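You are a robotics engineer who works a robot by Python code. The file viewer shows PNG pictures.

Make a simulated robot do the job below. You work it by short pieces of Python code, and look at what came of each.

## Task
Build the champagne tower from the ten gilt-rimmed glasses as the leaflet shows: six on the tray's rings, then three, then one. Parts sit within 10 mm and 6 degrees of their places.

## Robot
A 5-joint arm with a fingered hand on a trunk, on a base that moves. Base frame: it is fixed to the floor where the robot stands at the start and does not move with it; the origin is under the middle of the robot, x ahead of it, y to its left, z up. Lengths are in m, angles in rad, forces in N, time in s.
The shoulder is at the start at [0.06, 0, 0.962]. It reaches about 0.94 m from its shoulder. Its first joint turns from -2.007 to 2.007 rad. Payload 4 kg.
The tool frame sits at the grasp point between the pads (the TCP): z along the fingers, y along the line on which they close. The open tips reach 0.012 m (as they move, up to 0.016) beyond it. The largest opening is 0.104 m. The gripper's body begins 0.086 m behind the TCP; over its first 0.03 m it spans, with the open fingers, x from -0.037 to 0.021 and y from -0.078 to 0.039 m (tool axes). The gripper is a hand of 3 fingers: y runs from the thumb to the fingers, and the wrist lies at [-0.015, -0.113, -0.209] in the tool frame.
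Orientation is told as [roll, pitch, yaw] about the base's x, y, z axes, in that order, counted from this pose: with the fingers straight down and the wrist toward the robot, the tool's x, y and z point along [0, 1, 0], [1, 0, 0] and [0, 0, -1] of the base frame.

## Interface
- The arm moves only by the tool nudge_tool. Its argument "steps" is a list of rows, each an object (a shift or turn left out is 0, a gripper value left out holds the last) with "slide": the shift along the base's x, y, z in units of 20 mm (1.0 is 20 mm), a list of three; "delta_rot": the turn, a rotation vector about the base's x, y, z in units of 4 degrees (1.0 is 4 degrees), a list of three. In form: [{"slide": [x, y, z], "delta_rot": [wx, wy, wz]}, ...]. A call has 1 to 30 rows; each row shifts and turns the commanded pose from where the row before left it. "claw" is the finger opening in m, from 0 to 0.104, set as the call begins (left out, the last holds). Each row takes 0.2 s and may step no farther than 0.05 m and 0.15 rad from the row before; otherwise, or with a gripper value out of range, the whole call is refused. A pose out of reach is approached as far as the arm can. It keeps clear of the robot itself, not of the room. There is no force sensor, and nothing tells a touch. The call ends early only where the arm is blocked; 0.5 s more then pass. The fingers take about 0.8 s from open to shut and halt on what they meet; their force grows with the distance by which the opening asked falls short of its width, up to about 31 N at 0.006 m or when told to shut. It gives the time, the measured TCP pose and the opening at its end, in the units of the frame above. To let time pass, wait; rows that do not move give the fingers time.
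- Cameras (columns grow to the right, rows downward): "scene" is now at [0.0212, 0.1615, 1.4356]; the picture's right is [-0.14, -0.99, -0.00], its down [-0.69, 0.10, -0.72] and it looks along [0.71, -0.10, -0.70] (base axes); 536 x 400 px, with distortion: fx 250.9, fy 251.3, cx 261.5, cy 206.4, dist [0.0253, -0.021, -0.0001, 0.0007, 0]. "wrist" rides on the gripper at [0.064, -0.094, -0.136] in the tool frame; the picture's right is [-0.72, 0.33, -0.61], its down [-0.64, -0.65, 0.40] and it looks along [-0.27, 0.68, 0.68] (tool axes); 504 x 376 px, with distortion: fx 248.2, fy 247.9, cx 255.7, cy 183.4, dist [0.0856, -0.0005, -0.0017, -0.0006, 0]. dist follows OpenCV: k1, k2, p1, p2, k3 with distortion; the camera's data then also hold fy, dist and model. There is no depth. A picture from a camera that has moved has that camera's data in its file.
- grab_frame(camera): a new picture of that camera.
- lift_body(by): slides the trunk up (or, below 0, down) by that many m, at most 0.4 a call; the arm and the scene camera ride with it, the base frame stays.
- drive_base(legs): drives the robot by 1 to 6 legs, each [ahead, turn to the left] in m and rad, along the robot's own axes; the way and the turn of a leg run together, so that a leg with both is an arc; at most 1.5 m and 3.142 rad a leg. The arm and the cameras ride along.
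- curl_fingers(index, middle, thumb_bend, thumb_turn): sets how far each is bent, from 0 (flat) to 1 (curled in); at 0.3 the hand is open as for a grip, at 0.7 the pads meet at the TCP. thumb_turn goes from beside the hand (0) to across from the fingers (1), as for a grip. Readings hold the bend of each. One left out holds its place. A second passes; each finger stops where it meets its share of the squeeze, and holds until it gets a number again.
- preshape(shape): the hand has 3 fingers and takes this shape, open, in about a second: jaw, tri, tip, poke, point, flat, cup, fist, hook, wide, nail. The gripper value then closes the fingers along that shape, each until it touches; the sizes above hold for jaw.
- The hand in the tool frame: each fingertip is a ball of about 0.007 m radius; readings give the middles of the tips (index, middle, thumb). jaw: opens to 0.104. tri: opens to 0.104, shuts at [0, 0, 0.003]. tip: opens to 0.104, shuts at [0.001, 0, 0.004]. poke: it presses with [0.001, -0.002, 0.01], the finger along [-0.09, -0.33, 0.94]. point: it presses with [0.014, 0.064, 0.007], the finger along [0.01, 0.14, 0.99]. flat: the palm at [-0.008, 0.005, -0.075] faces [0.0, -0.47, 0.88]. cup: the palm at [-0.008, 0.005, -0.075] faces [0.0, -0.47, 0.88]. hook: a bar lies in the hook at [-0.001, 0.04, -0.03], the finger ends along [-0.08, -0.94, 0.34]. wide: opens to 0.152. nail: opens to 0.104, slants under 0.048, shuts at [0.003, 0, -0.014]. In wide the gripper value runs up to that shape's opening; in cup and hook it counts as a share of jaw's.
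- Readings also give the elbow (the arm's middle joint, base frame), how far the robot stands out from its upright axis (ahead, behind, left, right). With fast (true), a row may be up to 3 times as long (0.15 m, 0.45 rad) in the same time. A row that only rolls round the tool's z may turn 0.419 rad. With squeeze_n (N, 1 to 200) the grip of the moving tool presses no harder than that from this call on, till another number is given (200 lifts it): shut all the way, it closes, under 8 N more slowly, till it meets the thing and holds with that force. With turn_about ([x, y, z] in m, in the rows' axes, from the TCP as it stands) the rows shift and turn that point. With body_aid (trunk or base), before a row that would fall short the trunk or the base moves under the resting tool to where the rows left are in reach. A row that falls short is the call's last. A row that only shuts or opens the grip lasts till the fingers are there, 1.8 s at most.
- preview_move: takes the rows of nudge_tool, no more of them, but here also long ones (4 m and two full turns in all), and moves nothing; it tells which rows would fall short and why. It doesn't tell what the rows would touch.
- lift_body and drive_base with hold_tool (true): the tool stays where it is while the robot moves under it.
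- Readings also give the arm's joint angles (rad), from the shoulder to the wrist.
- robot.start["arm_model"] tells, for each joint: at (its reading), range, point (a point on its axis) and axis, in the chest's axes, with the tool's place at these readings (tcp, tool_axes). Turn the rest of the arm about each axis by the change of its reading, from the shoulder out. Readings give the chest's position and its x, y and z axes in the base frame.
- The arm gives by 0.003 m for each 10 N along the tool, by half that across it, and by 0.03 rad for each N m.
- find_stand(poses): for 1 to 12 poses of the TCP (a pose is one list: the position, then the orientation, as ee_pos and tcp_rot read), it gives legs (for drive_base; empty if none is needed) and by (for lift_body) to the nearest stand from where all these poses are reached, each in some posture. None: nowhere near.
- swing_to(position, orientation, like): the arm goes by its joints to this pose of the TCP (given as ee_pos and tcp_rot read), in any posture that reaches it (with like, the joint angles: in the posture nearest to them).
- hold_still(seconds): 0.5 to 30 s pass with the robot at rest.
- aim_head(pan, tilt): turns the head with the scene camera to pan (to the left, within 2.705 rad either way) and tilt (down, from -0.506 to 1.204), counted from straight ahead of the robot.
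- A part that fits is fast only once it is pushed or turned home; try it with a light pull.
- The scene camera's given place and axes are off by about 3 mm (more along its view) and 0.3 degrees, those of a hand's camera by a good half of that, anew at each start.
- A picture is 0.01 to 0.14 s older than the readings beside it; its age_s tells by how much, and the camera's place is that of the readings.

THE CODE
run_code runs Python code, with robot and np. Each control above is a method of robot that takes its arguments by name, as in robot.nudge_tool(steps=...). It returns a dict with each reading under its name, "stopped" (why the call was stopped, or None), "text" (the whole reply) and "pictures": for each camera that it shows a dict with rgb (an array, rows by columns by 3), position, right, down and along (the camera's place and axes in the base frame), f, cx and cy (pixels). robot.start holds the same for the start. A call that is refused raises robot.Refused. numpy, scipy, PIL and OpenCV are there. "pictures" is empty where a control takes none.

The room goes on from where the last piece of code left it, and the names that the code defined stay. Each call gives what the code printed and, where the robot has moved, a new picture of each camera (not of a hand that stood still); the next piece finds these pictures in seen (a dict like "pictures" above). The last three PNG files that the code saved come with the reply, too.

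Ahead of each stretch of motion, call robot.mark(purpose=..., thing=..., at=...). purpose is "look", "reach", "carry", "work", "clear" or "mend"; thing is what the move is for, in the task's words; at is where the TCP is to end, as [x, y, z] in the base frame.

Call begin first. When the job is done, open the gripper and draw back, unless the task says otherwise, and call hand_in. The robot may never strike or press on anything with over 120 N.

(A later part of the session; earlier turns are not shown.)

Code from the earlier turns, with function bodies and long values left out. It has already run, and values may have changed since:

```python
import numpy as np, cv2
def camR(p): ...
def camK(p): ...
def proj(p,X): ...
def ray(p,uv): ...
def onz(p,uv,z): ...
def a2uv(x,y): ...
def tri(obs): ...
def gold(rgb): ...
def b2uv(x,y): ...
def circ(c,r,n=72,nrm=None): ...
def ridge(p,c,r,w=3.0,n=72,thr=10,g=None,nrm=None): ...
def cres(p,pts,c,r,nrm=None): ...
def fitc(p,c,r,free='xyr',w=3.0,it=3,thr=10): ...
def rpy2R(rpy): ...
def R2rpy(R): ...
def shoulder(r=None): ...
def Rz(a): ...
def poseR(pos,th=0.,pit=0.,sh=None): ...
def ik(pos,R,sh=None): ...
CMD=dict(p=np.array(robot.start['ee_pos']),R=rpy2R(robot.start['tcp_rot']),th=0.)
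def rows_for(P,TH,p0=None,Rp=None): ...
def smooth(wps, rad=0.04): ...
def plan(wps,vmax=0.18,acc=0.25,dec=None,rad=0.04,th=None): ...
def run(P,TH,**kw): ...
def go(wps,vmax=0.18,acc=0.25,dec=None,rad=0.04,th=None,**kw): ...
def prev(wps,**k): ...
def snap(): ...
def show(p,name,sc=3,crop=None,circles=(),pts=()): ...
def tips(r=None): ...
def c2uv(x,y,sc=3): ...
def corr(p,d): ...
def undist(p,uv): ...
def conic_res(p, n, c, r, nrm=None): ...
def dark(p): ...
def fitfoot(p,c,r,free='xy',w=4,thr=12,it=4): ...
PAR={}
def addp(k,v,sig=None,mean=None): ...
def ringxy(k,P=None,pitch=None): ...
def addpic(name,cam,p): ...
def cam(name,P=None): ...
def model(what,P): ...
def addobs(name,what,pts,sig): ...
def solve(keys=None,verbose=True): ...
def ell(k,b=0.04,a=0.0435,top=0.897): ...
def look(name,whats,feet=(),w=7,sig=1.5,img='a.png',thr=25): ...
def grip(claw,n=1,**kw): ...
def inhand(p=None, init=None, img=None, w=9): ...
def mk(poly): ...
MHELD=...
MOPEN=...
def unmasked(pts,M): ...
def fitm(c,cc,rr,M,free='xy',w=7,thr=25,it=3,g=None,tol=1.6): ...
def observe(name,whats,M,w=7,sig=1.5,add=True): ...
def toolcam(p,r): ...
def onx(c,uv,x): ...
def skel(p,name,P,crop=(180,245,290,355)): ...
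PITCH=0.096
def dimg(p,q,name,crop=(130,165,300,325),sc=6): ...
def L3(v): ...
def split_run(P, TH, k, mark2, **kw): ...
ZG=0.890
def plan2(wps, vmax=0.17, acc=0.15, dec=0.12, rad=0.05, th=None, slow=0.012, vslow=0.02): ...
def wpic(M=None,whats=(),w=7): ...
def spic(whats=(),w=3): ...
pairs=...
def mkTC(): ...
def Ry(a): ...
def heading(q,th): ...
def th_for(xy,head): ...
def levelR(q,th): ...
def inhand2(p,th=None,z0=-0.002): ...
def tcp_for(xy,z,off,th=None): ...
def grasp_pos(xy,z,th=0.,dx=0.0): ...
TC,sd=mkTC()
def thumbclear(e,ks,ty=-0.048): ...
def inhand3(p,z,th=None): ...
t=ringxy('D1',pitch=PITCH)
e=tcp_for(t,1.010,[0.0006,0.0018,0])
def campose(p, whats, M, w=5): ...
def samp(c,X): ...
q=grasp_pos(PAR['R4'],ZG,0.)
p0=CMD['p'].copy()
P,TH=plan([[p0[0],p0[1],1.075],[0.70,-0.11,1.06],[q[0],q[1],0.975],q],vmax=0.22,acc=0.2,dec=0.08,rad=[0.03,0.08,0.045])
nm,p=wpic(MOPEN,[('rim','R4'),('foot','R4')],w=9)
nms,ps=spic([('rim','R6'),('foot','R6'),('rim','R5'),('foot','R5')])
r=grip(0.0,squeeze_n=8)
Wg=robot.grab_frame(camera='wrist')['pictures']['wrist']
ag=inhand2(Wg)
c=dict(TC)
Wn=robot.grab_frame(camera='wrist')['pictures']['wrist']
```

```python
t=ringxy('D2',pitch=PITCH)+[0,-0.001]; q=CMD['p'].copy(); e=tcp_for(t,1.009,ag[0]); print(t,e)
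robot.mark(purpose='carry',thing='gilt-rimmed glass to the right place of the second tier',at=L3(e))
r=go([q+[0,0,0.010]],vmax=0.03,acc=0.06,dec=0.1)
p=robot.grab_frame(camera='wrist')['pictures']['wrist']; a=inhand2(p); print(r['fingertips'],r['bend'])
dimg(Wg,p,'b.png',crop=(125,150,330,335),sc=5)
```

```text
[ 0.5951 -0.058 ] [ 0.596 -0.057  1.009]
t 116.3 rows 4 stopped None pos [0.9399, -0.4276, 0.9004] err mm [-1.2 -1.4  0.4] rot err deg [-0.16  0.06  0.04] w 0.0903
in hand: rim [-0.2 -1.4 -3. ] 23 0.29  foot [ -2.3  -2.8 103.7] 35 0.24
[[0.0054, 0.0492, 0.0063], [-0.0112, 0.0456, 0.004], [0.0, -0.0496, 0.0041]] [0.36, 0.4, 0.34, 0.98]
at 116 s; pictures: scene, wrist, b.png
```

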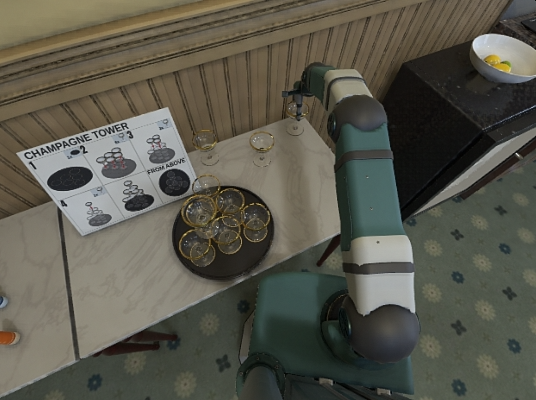

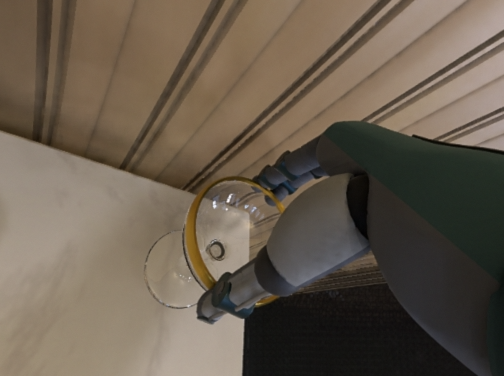

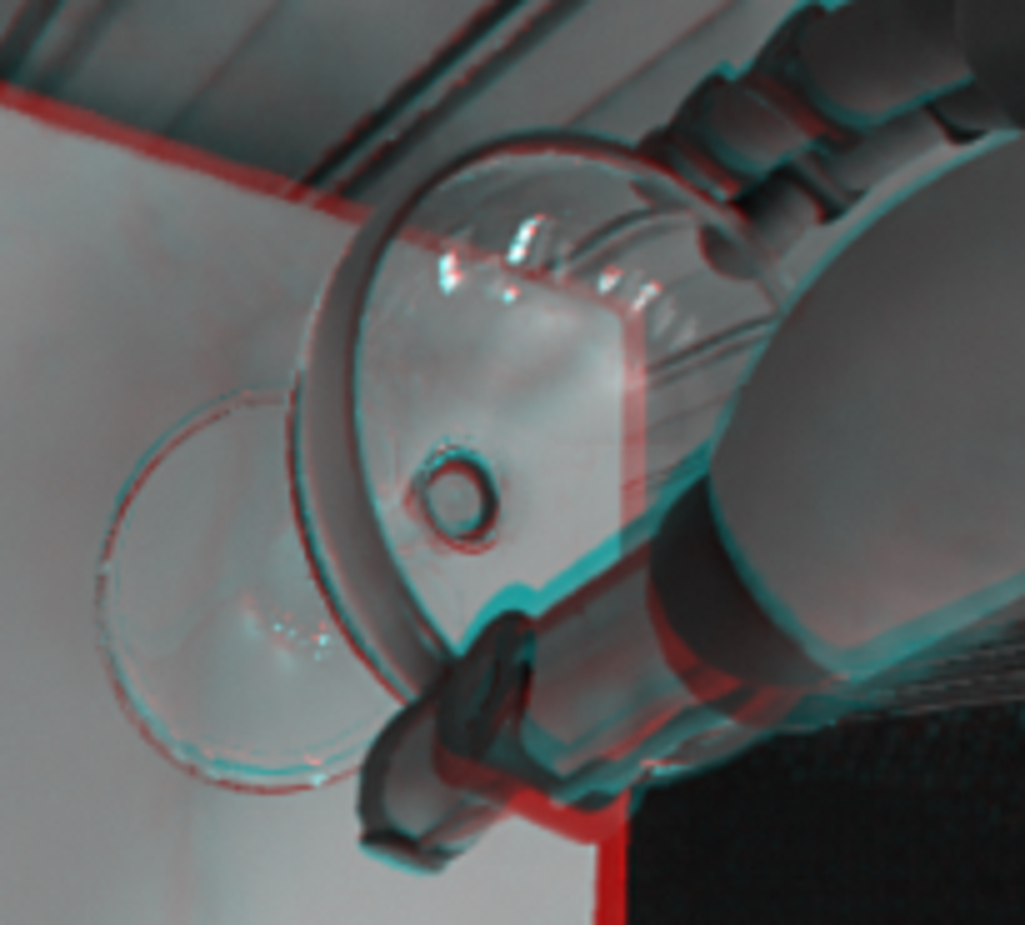

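```python
Wg=p; ag=a; q=CMD['p'].copy(); e=tcp_for(t,1.009,a[0]); 
P,TH=plan([[q[0]-0.005,q[1]+0.003,1.048],[e[0]+0.002,e[1]-0.007,1.048],[e[0],e[1]-0.002,1.023]],vmax=0.17,acc=0.12,dec=0.08,rad=[0.1,0.03]); print(len(P))
r=run(P,TH)
nm,p=wpic(MHELD); pairs.append((p,r))
o=observe(nm,[('t1',k) for k in ['gC1','gC2','gC3','gB2']]+[('free','gD1')],MHELD,w=8,add=False)
inhand3(p,ag[0][2]); print(r['fingertips'],r['bend'],r['joint angles'])
dimg(Wg,p,'b.png',crop=(125,165,295,325),sc=6)
show(cam(nm),'a.png',3,circles=[model(('t1',k),PAR) for k in ['gC1','gC2','gB1','gA','gC3','gB2']]+[model(('free','gD1'),PAR)])
```

```text
27
t 122.0 rows 27 stopped None pos [0.5954, -0.06, 1.0225] err mm [-1.  -0.6 -0.5] rot err deg [ 0.19 -0.25 -0.26] w 0.0879
('t1', 'gC1') [0.5537 0.0852 0.9012] d mm [-1.1  0.9] 30 0.55
('t1', 'gC2') [ 0.5635 -0.0087  0.9012] d mm [0.3 0.5] 54 0.42
('t1', 'gC3') [ 0.5707 -0.1054  0.9012] d mm [0.1 0.7] 25 0.3
('t1', 'gB2') [ 0.649  -0.0529  0.9012] d mm [-0.7  0.4] 11 0.16
('free', 'gD1') [0.5891 0.0376 1.0135] d mm [-0.5  0.1] 65 0.61
fixed z [-0.8 -1.9 -3. ] 27 0.72
[[0.005, 0.0467, 0.0054], [-0.011, 0.045, 0.0038], [-0.0006, -0.0514, 0.0047]] [0.38, 0.41, 0.35, 0.98] [-0.81, -0.044, 0.0, 2.457, 0.0, 0.079, 0.003]
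at 122 s; pictures: scene, wrist, b.png, a.png
```

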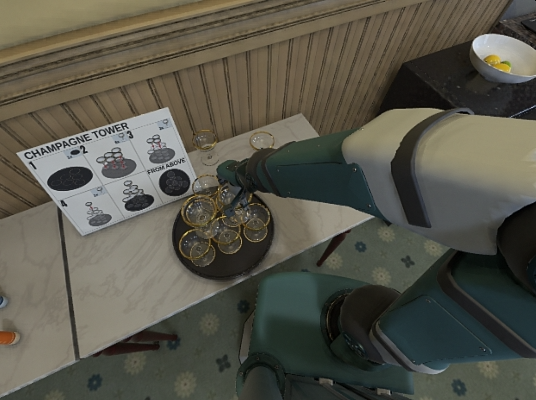

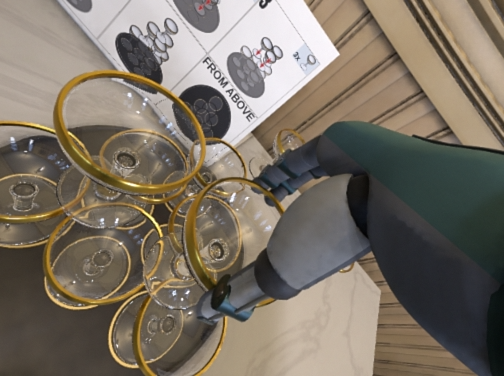

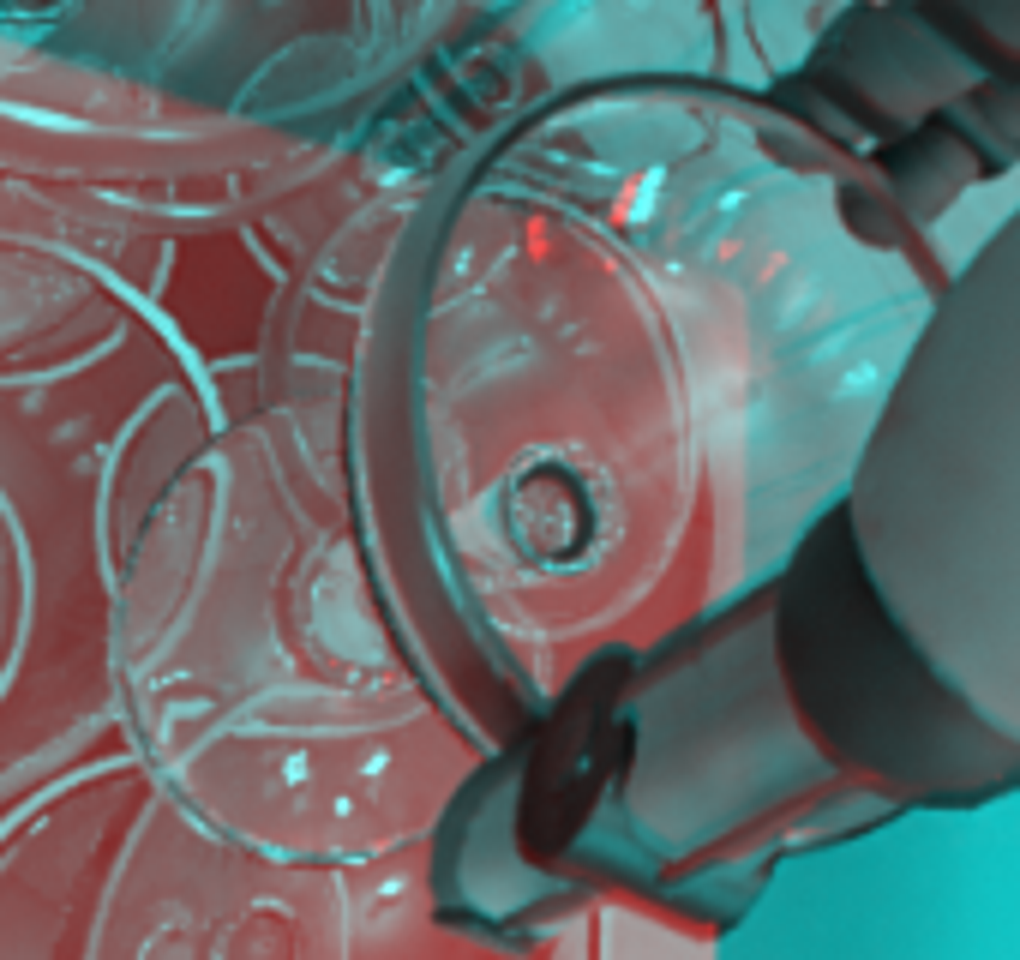

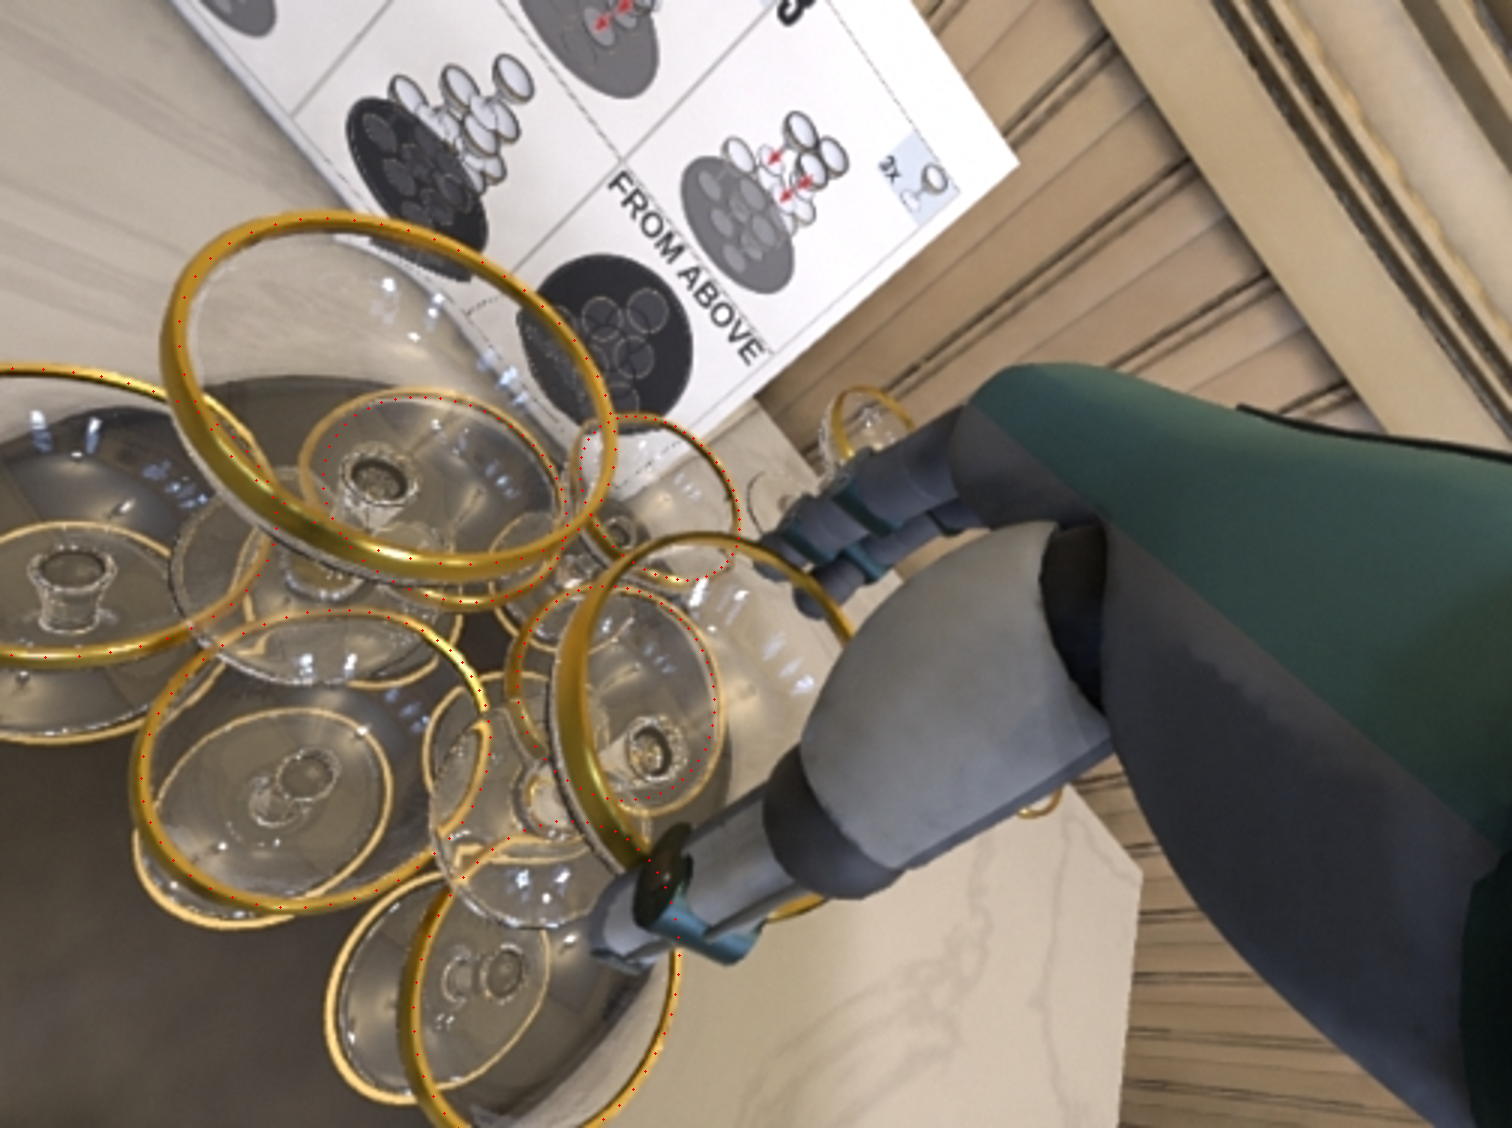

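```python
e=tcp_for(t,1.0093,[-0.0014,-0.0023,0]); print(e)
r=run(*plan2([[e[0],e[1],1.016],e],vmax=0.02,acc=0.06,rad=0.004,slow=0.008,vslow=0.012))
Wp=robot.grab_frame(camera='wrist')['pictures']['wrist']; inhand3(Wp,ag[0][2]); print(r['fingertips'])
ws=[('t1','gC1'),('t1','gC2'),('t1','gC3'),('free','gD1')]
c1=campose(p,ws,MHELD); c2=campose(Wp,ws,MHELD); print('moved mm',(c2-c1)*1000)
dimg(p,Wp,'b.png',crop=(125,165,295,325),sc=6); show(Wp,'a.png',3)
```

```text
[ 0.5969 -0.056   1.0093]
t 123.6 rows 7 stopped None pos [0.5975, -0.0563, 1.0115] err mm [ 0.6 -0.3  2.2] rot err deg [ 0.21 -0.12 -0.19] w 0.0886
fixed z [-1.1 -2.  -3. ] 22 0.72
[[0.0064, 0.0481, 0.0062], [-0.011, 0.045, 0.0038], [-0.0012, -0.0514, 0.0034]]
camera at [ 0.4855 -0.0241  1.159 ] shift mm [-1.1 -1.   0.6] 4
camera at [ 0.4874 -0.0211  1.1471] shift mm [-2.4 -1.6 -0.2] 4
moved mm [  1.8576   3.0004 -11.8737]
at 124 s; pictures: scene, wrist, b.png, a.png
```

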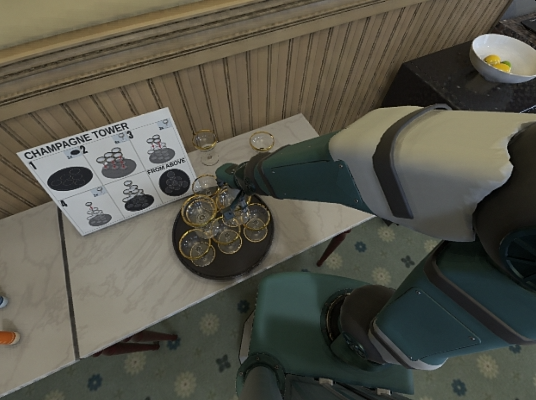

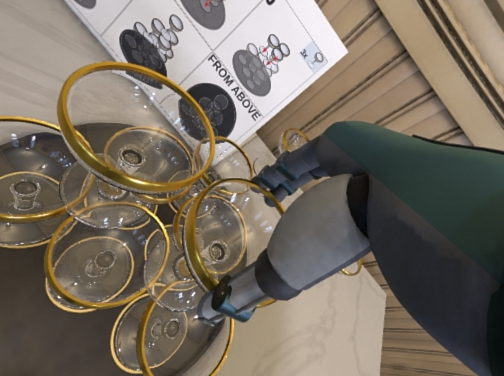

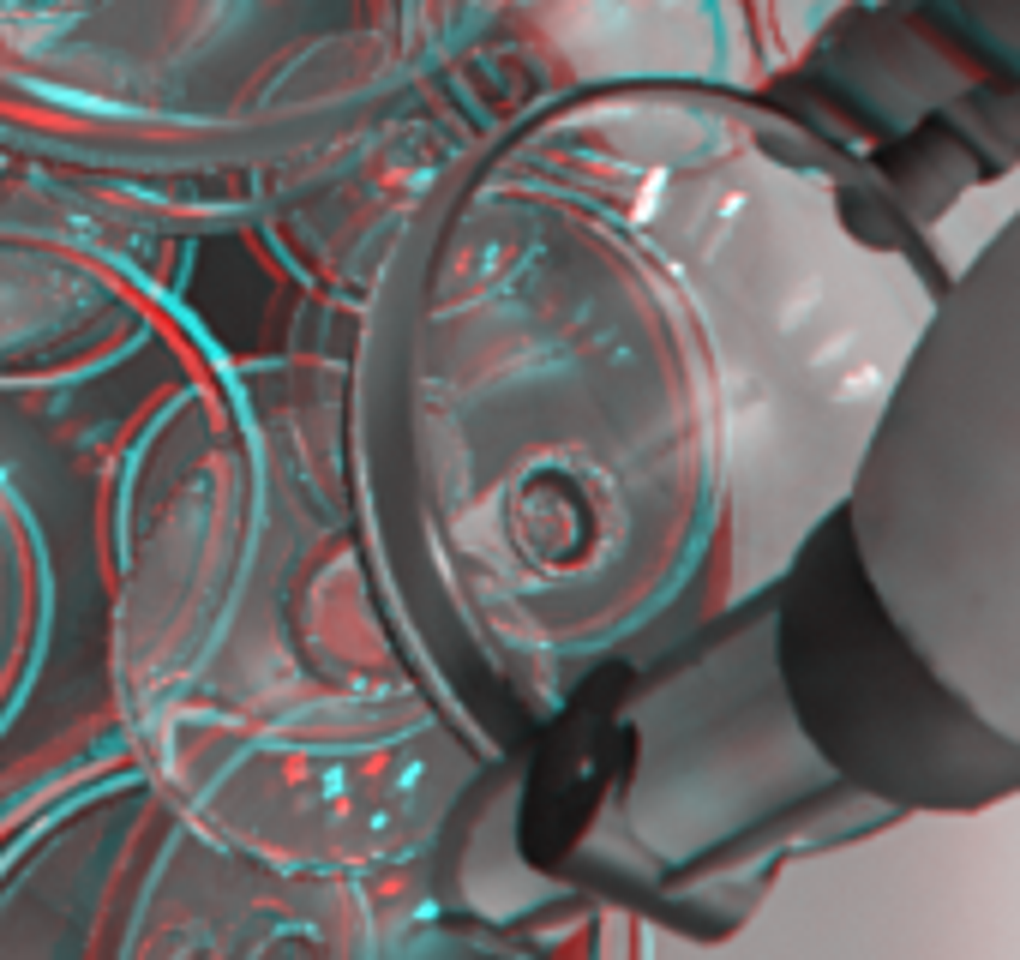

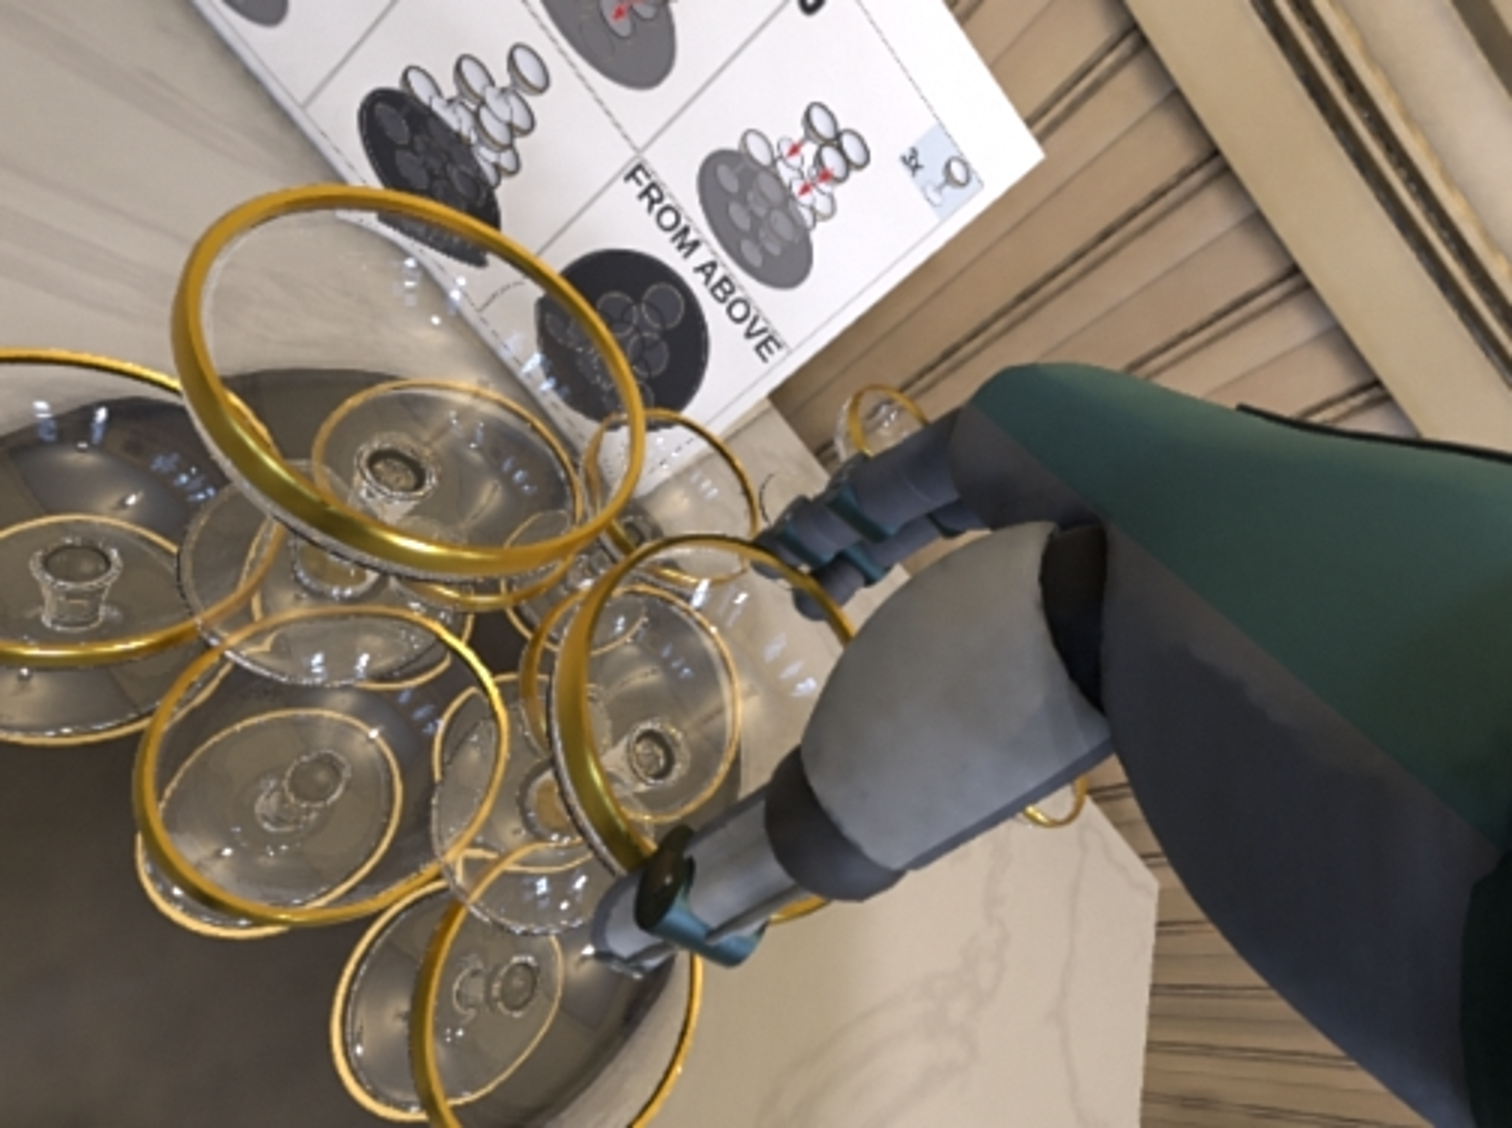

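```python
robot.mark(purpose='clear',thing='gilt-rimmed glass on the second tier, right',at=L3(np.r_[CMD['p'][:2],1.07]))
r=grip(0.104)
nm,p=wpic(MOPEN); pairs.append((p,r)); inhand3(p,-0.004); c3=campose(p,ws,MHELD)
addp('gD2',np.r_[t,1.0135]); o=observe(nm,[('free','gD1'),('free','gD2')],MOPEN,w=9,add=False)
dimg(Wp,p,'b.png',crop=(40,50,300,376),sc=4); show(p,'a.png',3)
```

```text
t 125.0 None pos [0.5965, -0.0552, 1.0104] w 0.0997 tips [[0.0063, 0.059, 0.0032], [-0.0103, 0.0592, 0.0033], [0.0001, -0.0606, 0.0024]] [0.3, 0.3, 0.26, 0.97]
fixed z [-3.1 -3.6 -4. ] 28 0.48
camera at [ 0.4869 -0.0205  1.1462] shift mm [-0.5 -0.6  1.1] 4
('free', 'gD1') [0.5885 0.0372 1.0135] d mm [-1.1 -0.3] 59 0.64
('free', 'gD2') [ 0.5927 -0.0597  1.0135] d mm [-2.3 -1.8] 31 0.5
at 125 s; pictures: scene, wrist, b.png, a.png
```

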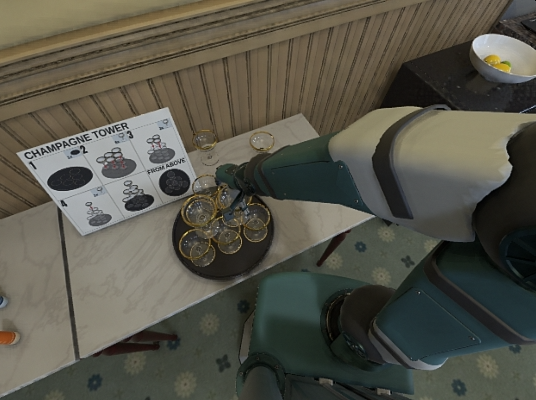

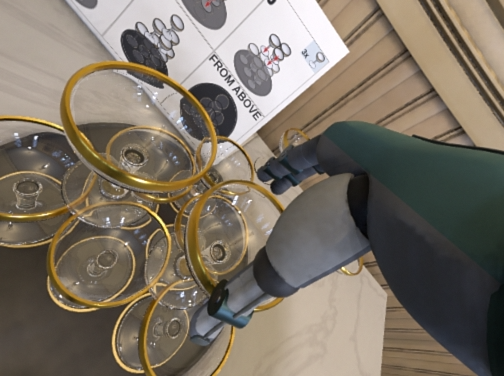

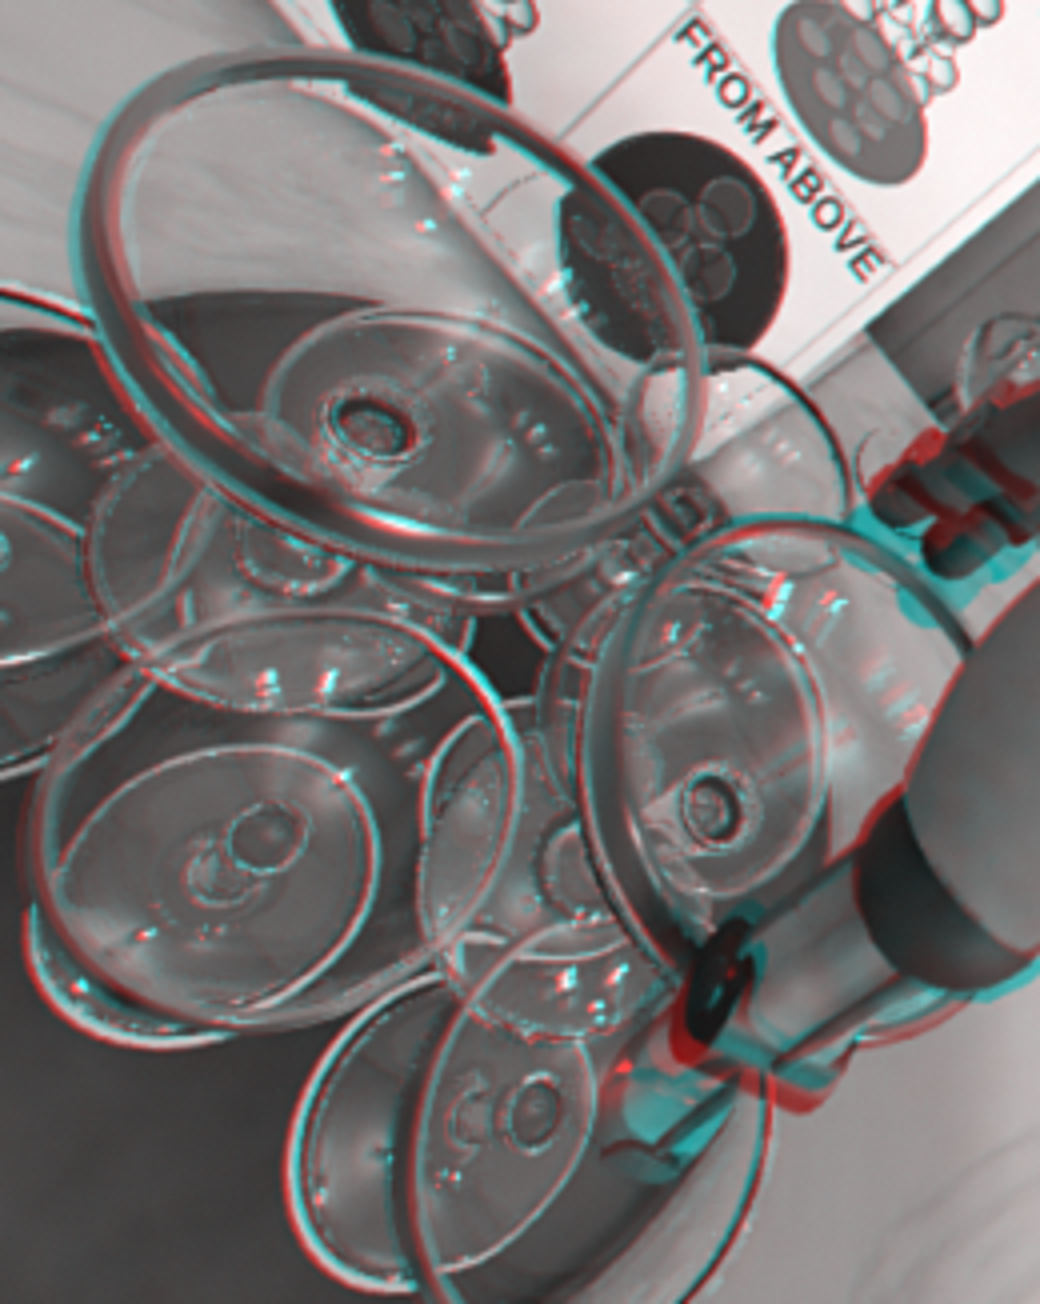

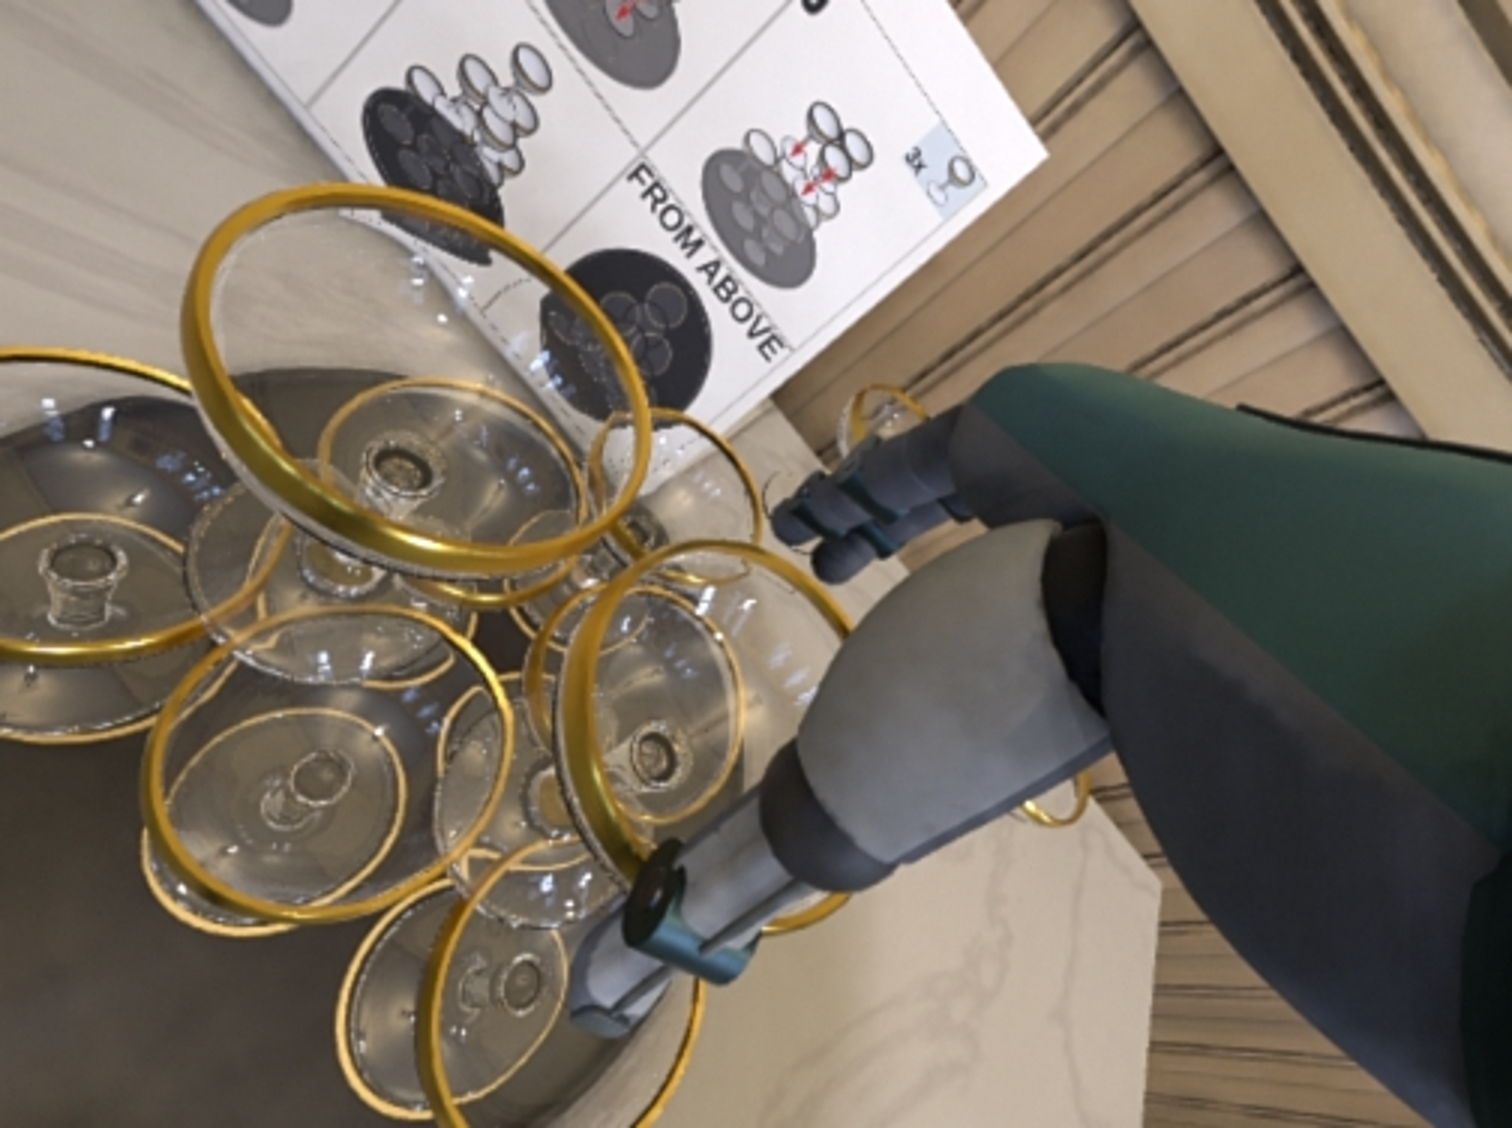

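```python
PAR['gD2']=np.array([0.5935,-0.0595,1.0135])
tD0=ringxy('D0',pitch=PITCH)+[0.001,0]; thD=th_for(tD0,np.radians(4.2)); print(tD0,np.degrees(thD))
q=grasp_pos(PAR['R5'],0.8905,thD); q[:2]-=0.001*levelR(q,thD)[:2,1]; p0=CMD['p'].copy()
robot.mark(purpose='reach',thing='gilt-rimmed glass (third of the three)',at=L3(q))
P,TH=plan([[p0[0],p0[1],1.072],[0.70,-0.135,1.06],[q[0],q[1],0.98],q],vmax=0.2,acc=0.2,dec=0.08,rad=[0.03,0.06,0.045],th=thD); print(len(P))
r=run(P,TH)
nm,p=wpic(MOPEN,[('rim','R5'),('foot','R5'),('rim','R6'),('foot','R6')],w=9); a=inhand2(p); pairs.append((p,r))
print(r['fingertips'],r['joint angles'])
nms,ps=spic([('rim','R6'),('foot','R6')]); o=observe(nms,[('free','gD1'),('free','gD2')]+[('t1',k) for k in ['gC1','gC2','gC3','gA']],None,w=2.5,add=False)
show(cam(nms),'a.png',9,crop=(165,165,285,290),circles=[model(('free',k),PAR) for k in('gD1','gD2')])
```

```text
[ 0.676  -0.0037] 10.89505597595111
20
t 129.4 rows 20 stopped None pos [0.8461, -0.241, 0.8908] err mm [-0.8 -0.3  0.3] rot err deg [-0.14 -0.01  0.03] w 0.0996
('rim', 'R5') [ 0.8474 -0.2407  0.8921] d mm [-0.5  0.2] 34 0.35
('foot', 'R5') [ 0.8474 -0.2407  0.7854] d mm [-0.5  0.2] 27 0.2
('rim', 'R6') [ 0.9319 -0.0512  0.8921] d mm [-0.2 -0.5] 20 0.58
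('foot', 'R6') [ 0.9316 -0.0511  0.7854] d mm [-0.5 -0.3] 22 0.13
in hand: rim [ 0.   0.6 -2.6] 33 0.28  foot [  0.3   1.4 104.1] 25 0.21
[[0.0063, 0.059, 0.0032], [-0.0103, 0.0592, 0.0033], [0.0001, -0.0606, 0.0024]] [-0.407, 0.768, 0.0, 1.705, 0.0, 0.0, 0.309]
('rim', 'R6') [ 0.9333 -0.0505  0.8921] d mm [1.2 0.2] 45 0.06
('foot', 'R6') [ 0.9331 -0.0509  0.7854] d mm [ 1.  -0.1] 29 0.1
('free', 'gD1') [0.5906 0.0375 1.0135] d mm [1. 0.] 68 0.16
('free', 'gD2') [ 0.5956 -0.06    1.0135] d mm [ 2.1 -0.5] 62 0.17
('t1', 'gC1') [0.556  0.0844 0.9012] d mm [1.1 0.1] 61 0.1
('t1', 'gC2') [ 0.5639 -0.0088  0.9012] d mm [0.7 0.4] 51 0.11
('t1', 'gC3') [ 0.5713 -0.1057  0.9012] d mm [0.8 0.4] 52 0.17
('t1', 'gA') [0.7318 0.0002 0.9012] d mm [ 1.  -0.2] 41 0.3
at 129 s; pictures: scene, wrist, a.png
```

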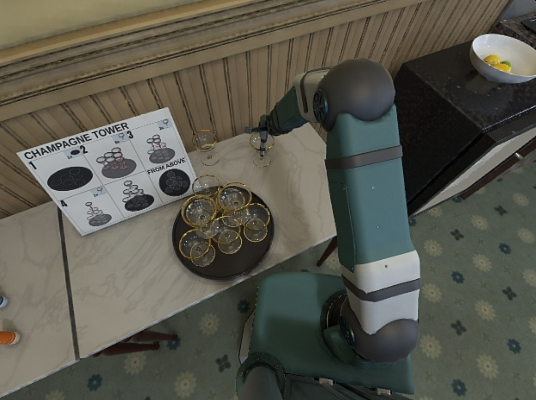

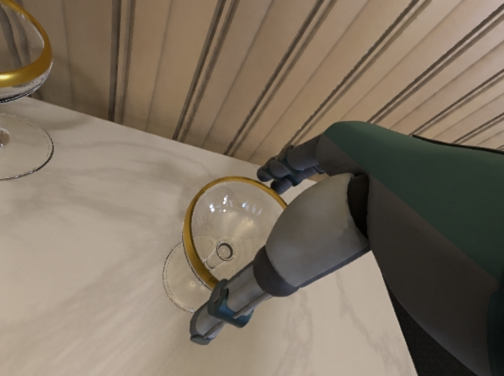

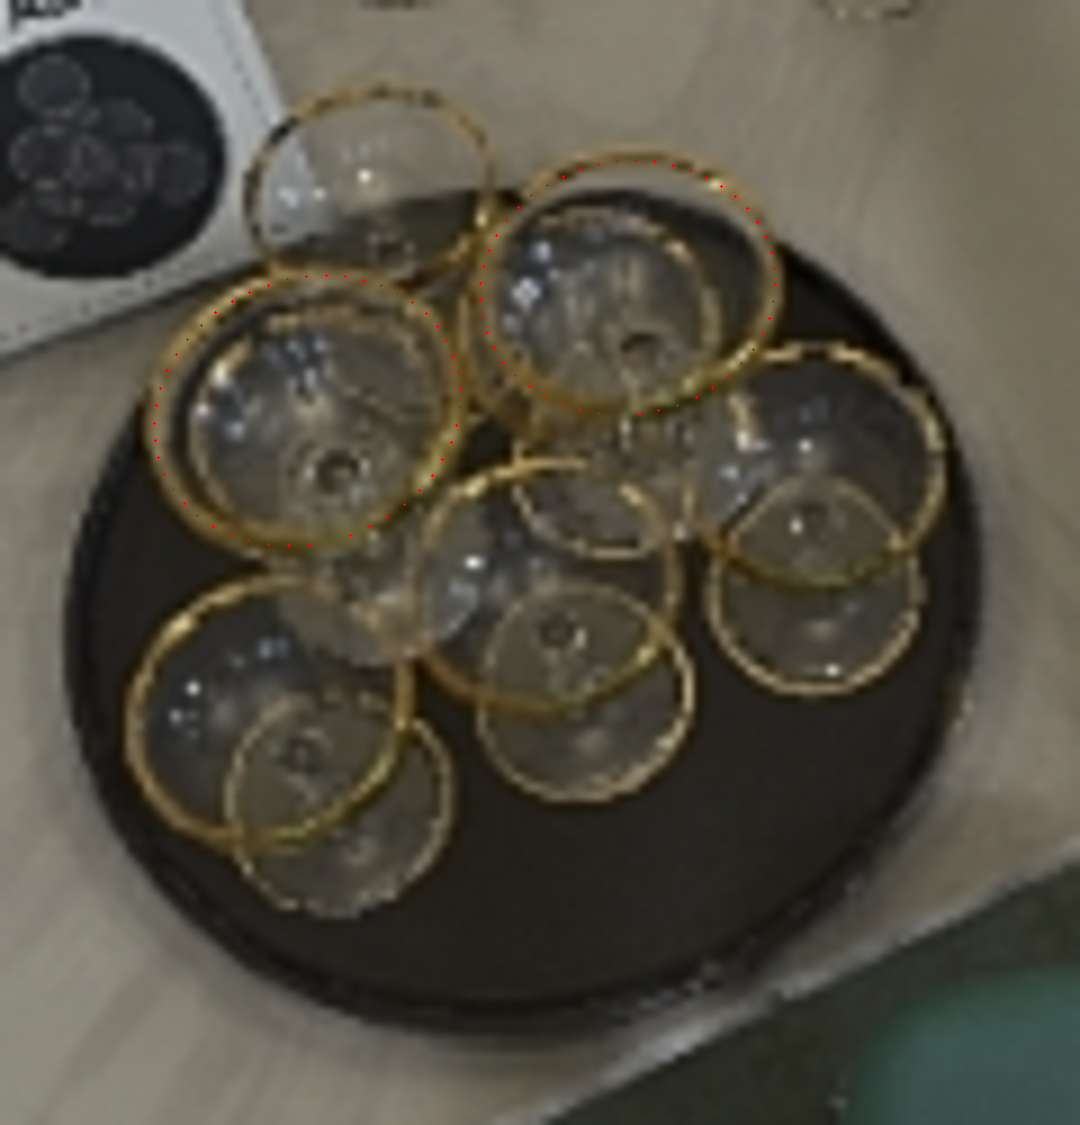

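```python
PAR['gD2']=np.array([0.5945,-0.060,1.0135])
r=grip(0.0,squeeze_n=8); Wg=robot.grab_frame(camera='wrist')['pictures']['wrist']; ag=inhand2(Wg); pairs.append((Wg,r))
assert 0.076<r['gripper_width']<0.087
t=np.array([0.676,-0.0045]); q=CMD['p'].copy(); e=tcp_for(t,1.010,ag[0]); print(t,e)
robot.mark(purpose='carry',thing='gilt-rimmed glass to the far place of the second tier',at=L3(e))
P,TH=plan([[q[0],q[1],1.052],[e[0]+0.024,e[1]-0.008,1.052],[e[0]+0.004,e[1],1.034]],vmax=0.17,acc=0.13,dec=0.08,rad=[0.09,0.03]); print(len(P))
r=run(P,TH)
nm,p=wpic(MHELD); pairs.append((p,r))
o=observe(nm,[('t1',k) for k in ['gB1','gA']]+[('free','gD1'),('free','gD2')],MHELD,w=8,add=False)
a3=inhand3(p,ag[0][2]); print(r['fingertips'],r['bend'],r['joint angles'])
dimg(Wg,p,'b.png',crop=(125,165,295,325),sc=6)
show(cam(nm),'a.png',3,circles=[model(('t1',k),PAR) for k in ['gB1','gA','gB2']]+[model(('free',k),PAR) for k in('gD1','gD2')],pts=tips())
def thumbclear(e,ks,ty=-0.048):
    th=np.array(e)+poseR(e,CMD['th'])@np.array([0.0005,ty,-0.001])
    print('thumb clearance mm',{k:round(float(np.linalg.norm(th[:2]-PAR[k][:2])-0.0436-0.008)*1000,1) for k in ks})
thumbclear(e,['gD1','gD2']); thumbclear(e,['gD1','gD2'],-0.0555)
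```

```text
t 131.1 None pos [0.8462, -0.2413, 0.8903] w 0.0837 tips [[0.0062, 0.0438, 0.0037], [-0.0105, 0.0461, 0.0038], [-0.0002, -0.0519, 0.0035]] [0.41, 0.4, 0.35, 0.98]
in hand: rim [-0.  -3.9 -4. ] 34 0.24  foot [  0.7  -2.1 102.7] 26 0.22
[ 0.676  -0.0045] [ 0.6799 -0.0042  1.01  ]
21
t 135.8 rows 21 stopped None pos [0.6817, -0.0056, 1.0352] err mm [-2.2 -1.4  1.2] rot err deg [-0.13  0.05  0.09] w 0.0867
('t1', 'gB1') [0.6471 0.0444 0.9012] d mm [1.5 1.4] 32 0.67
('t1', 'gA') [0.7308 0.0005 0.9012] d mm [0. 0.] 0 9
('free', 'gD1') [0.59   0.0391 1.0135] d mm [0.4 1.6] 23 0.23
('free', 'gD2') [ 0.5953 -0.0588  1.0135] d mm [0.8 1.2] 19 0.11
fixed z [ 0.4 -4.3 -4. ] 32 0.37
[[0.0064, 0.0446, 0.0036], [-0.0105, 0.0461, 0.0038], [-0.0002, -0.0519, 0.0035]] [0.41, 0.4, 0.32, 0.98] [-0.848, 0.178, 0.0, 2.162, 0.0, 0.133, 0.307]
thumb clearance mm {'gD1': 10.0, 'gD2': 13.1}
thumb clearance mm {'gD1': 5.6, 'gD2': 8.7}
at 136 s; pictures: scene, wrist, b.png, a.png
```

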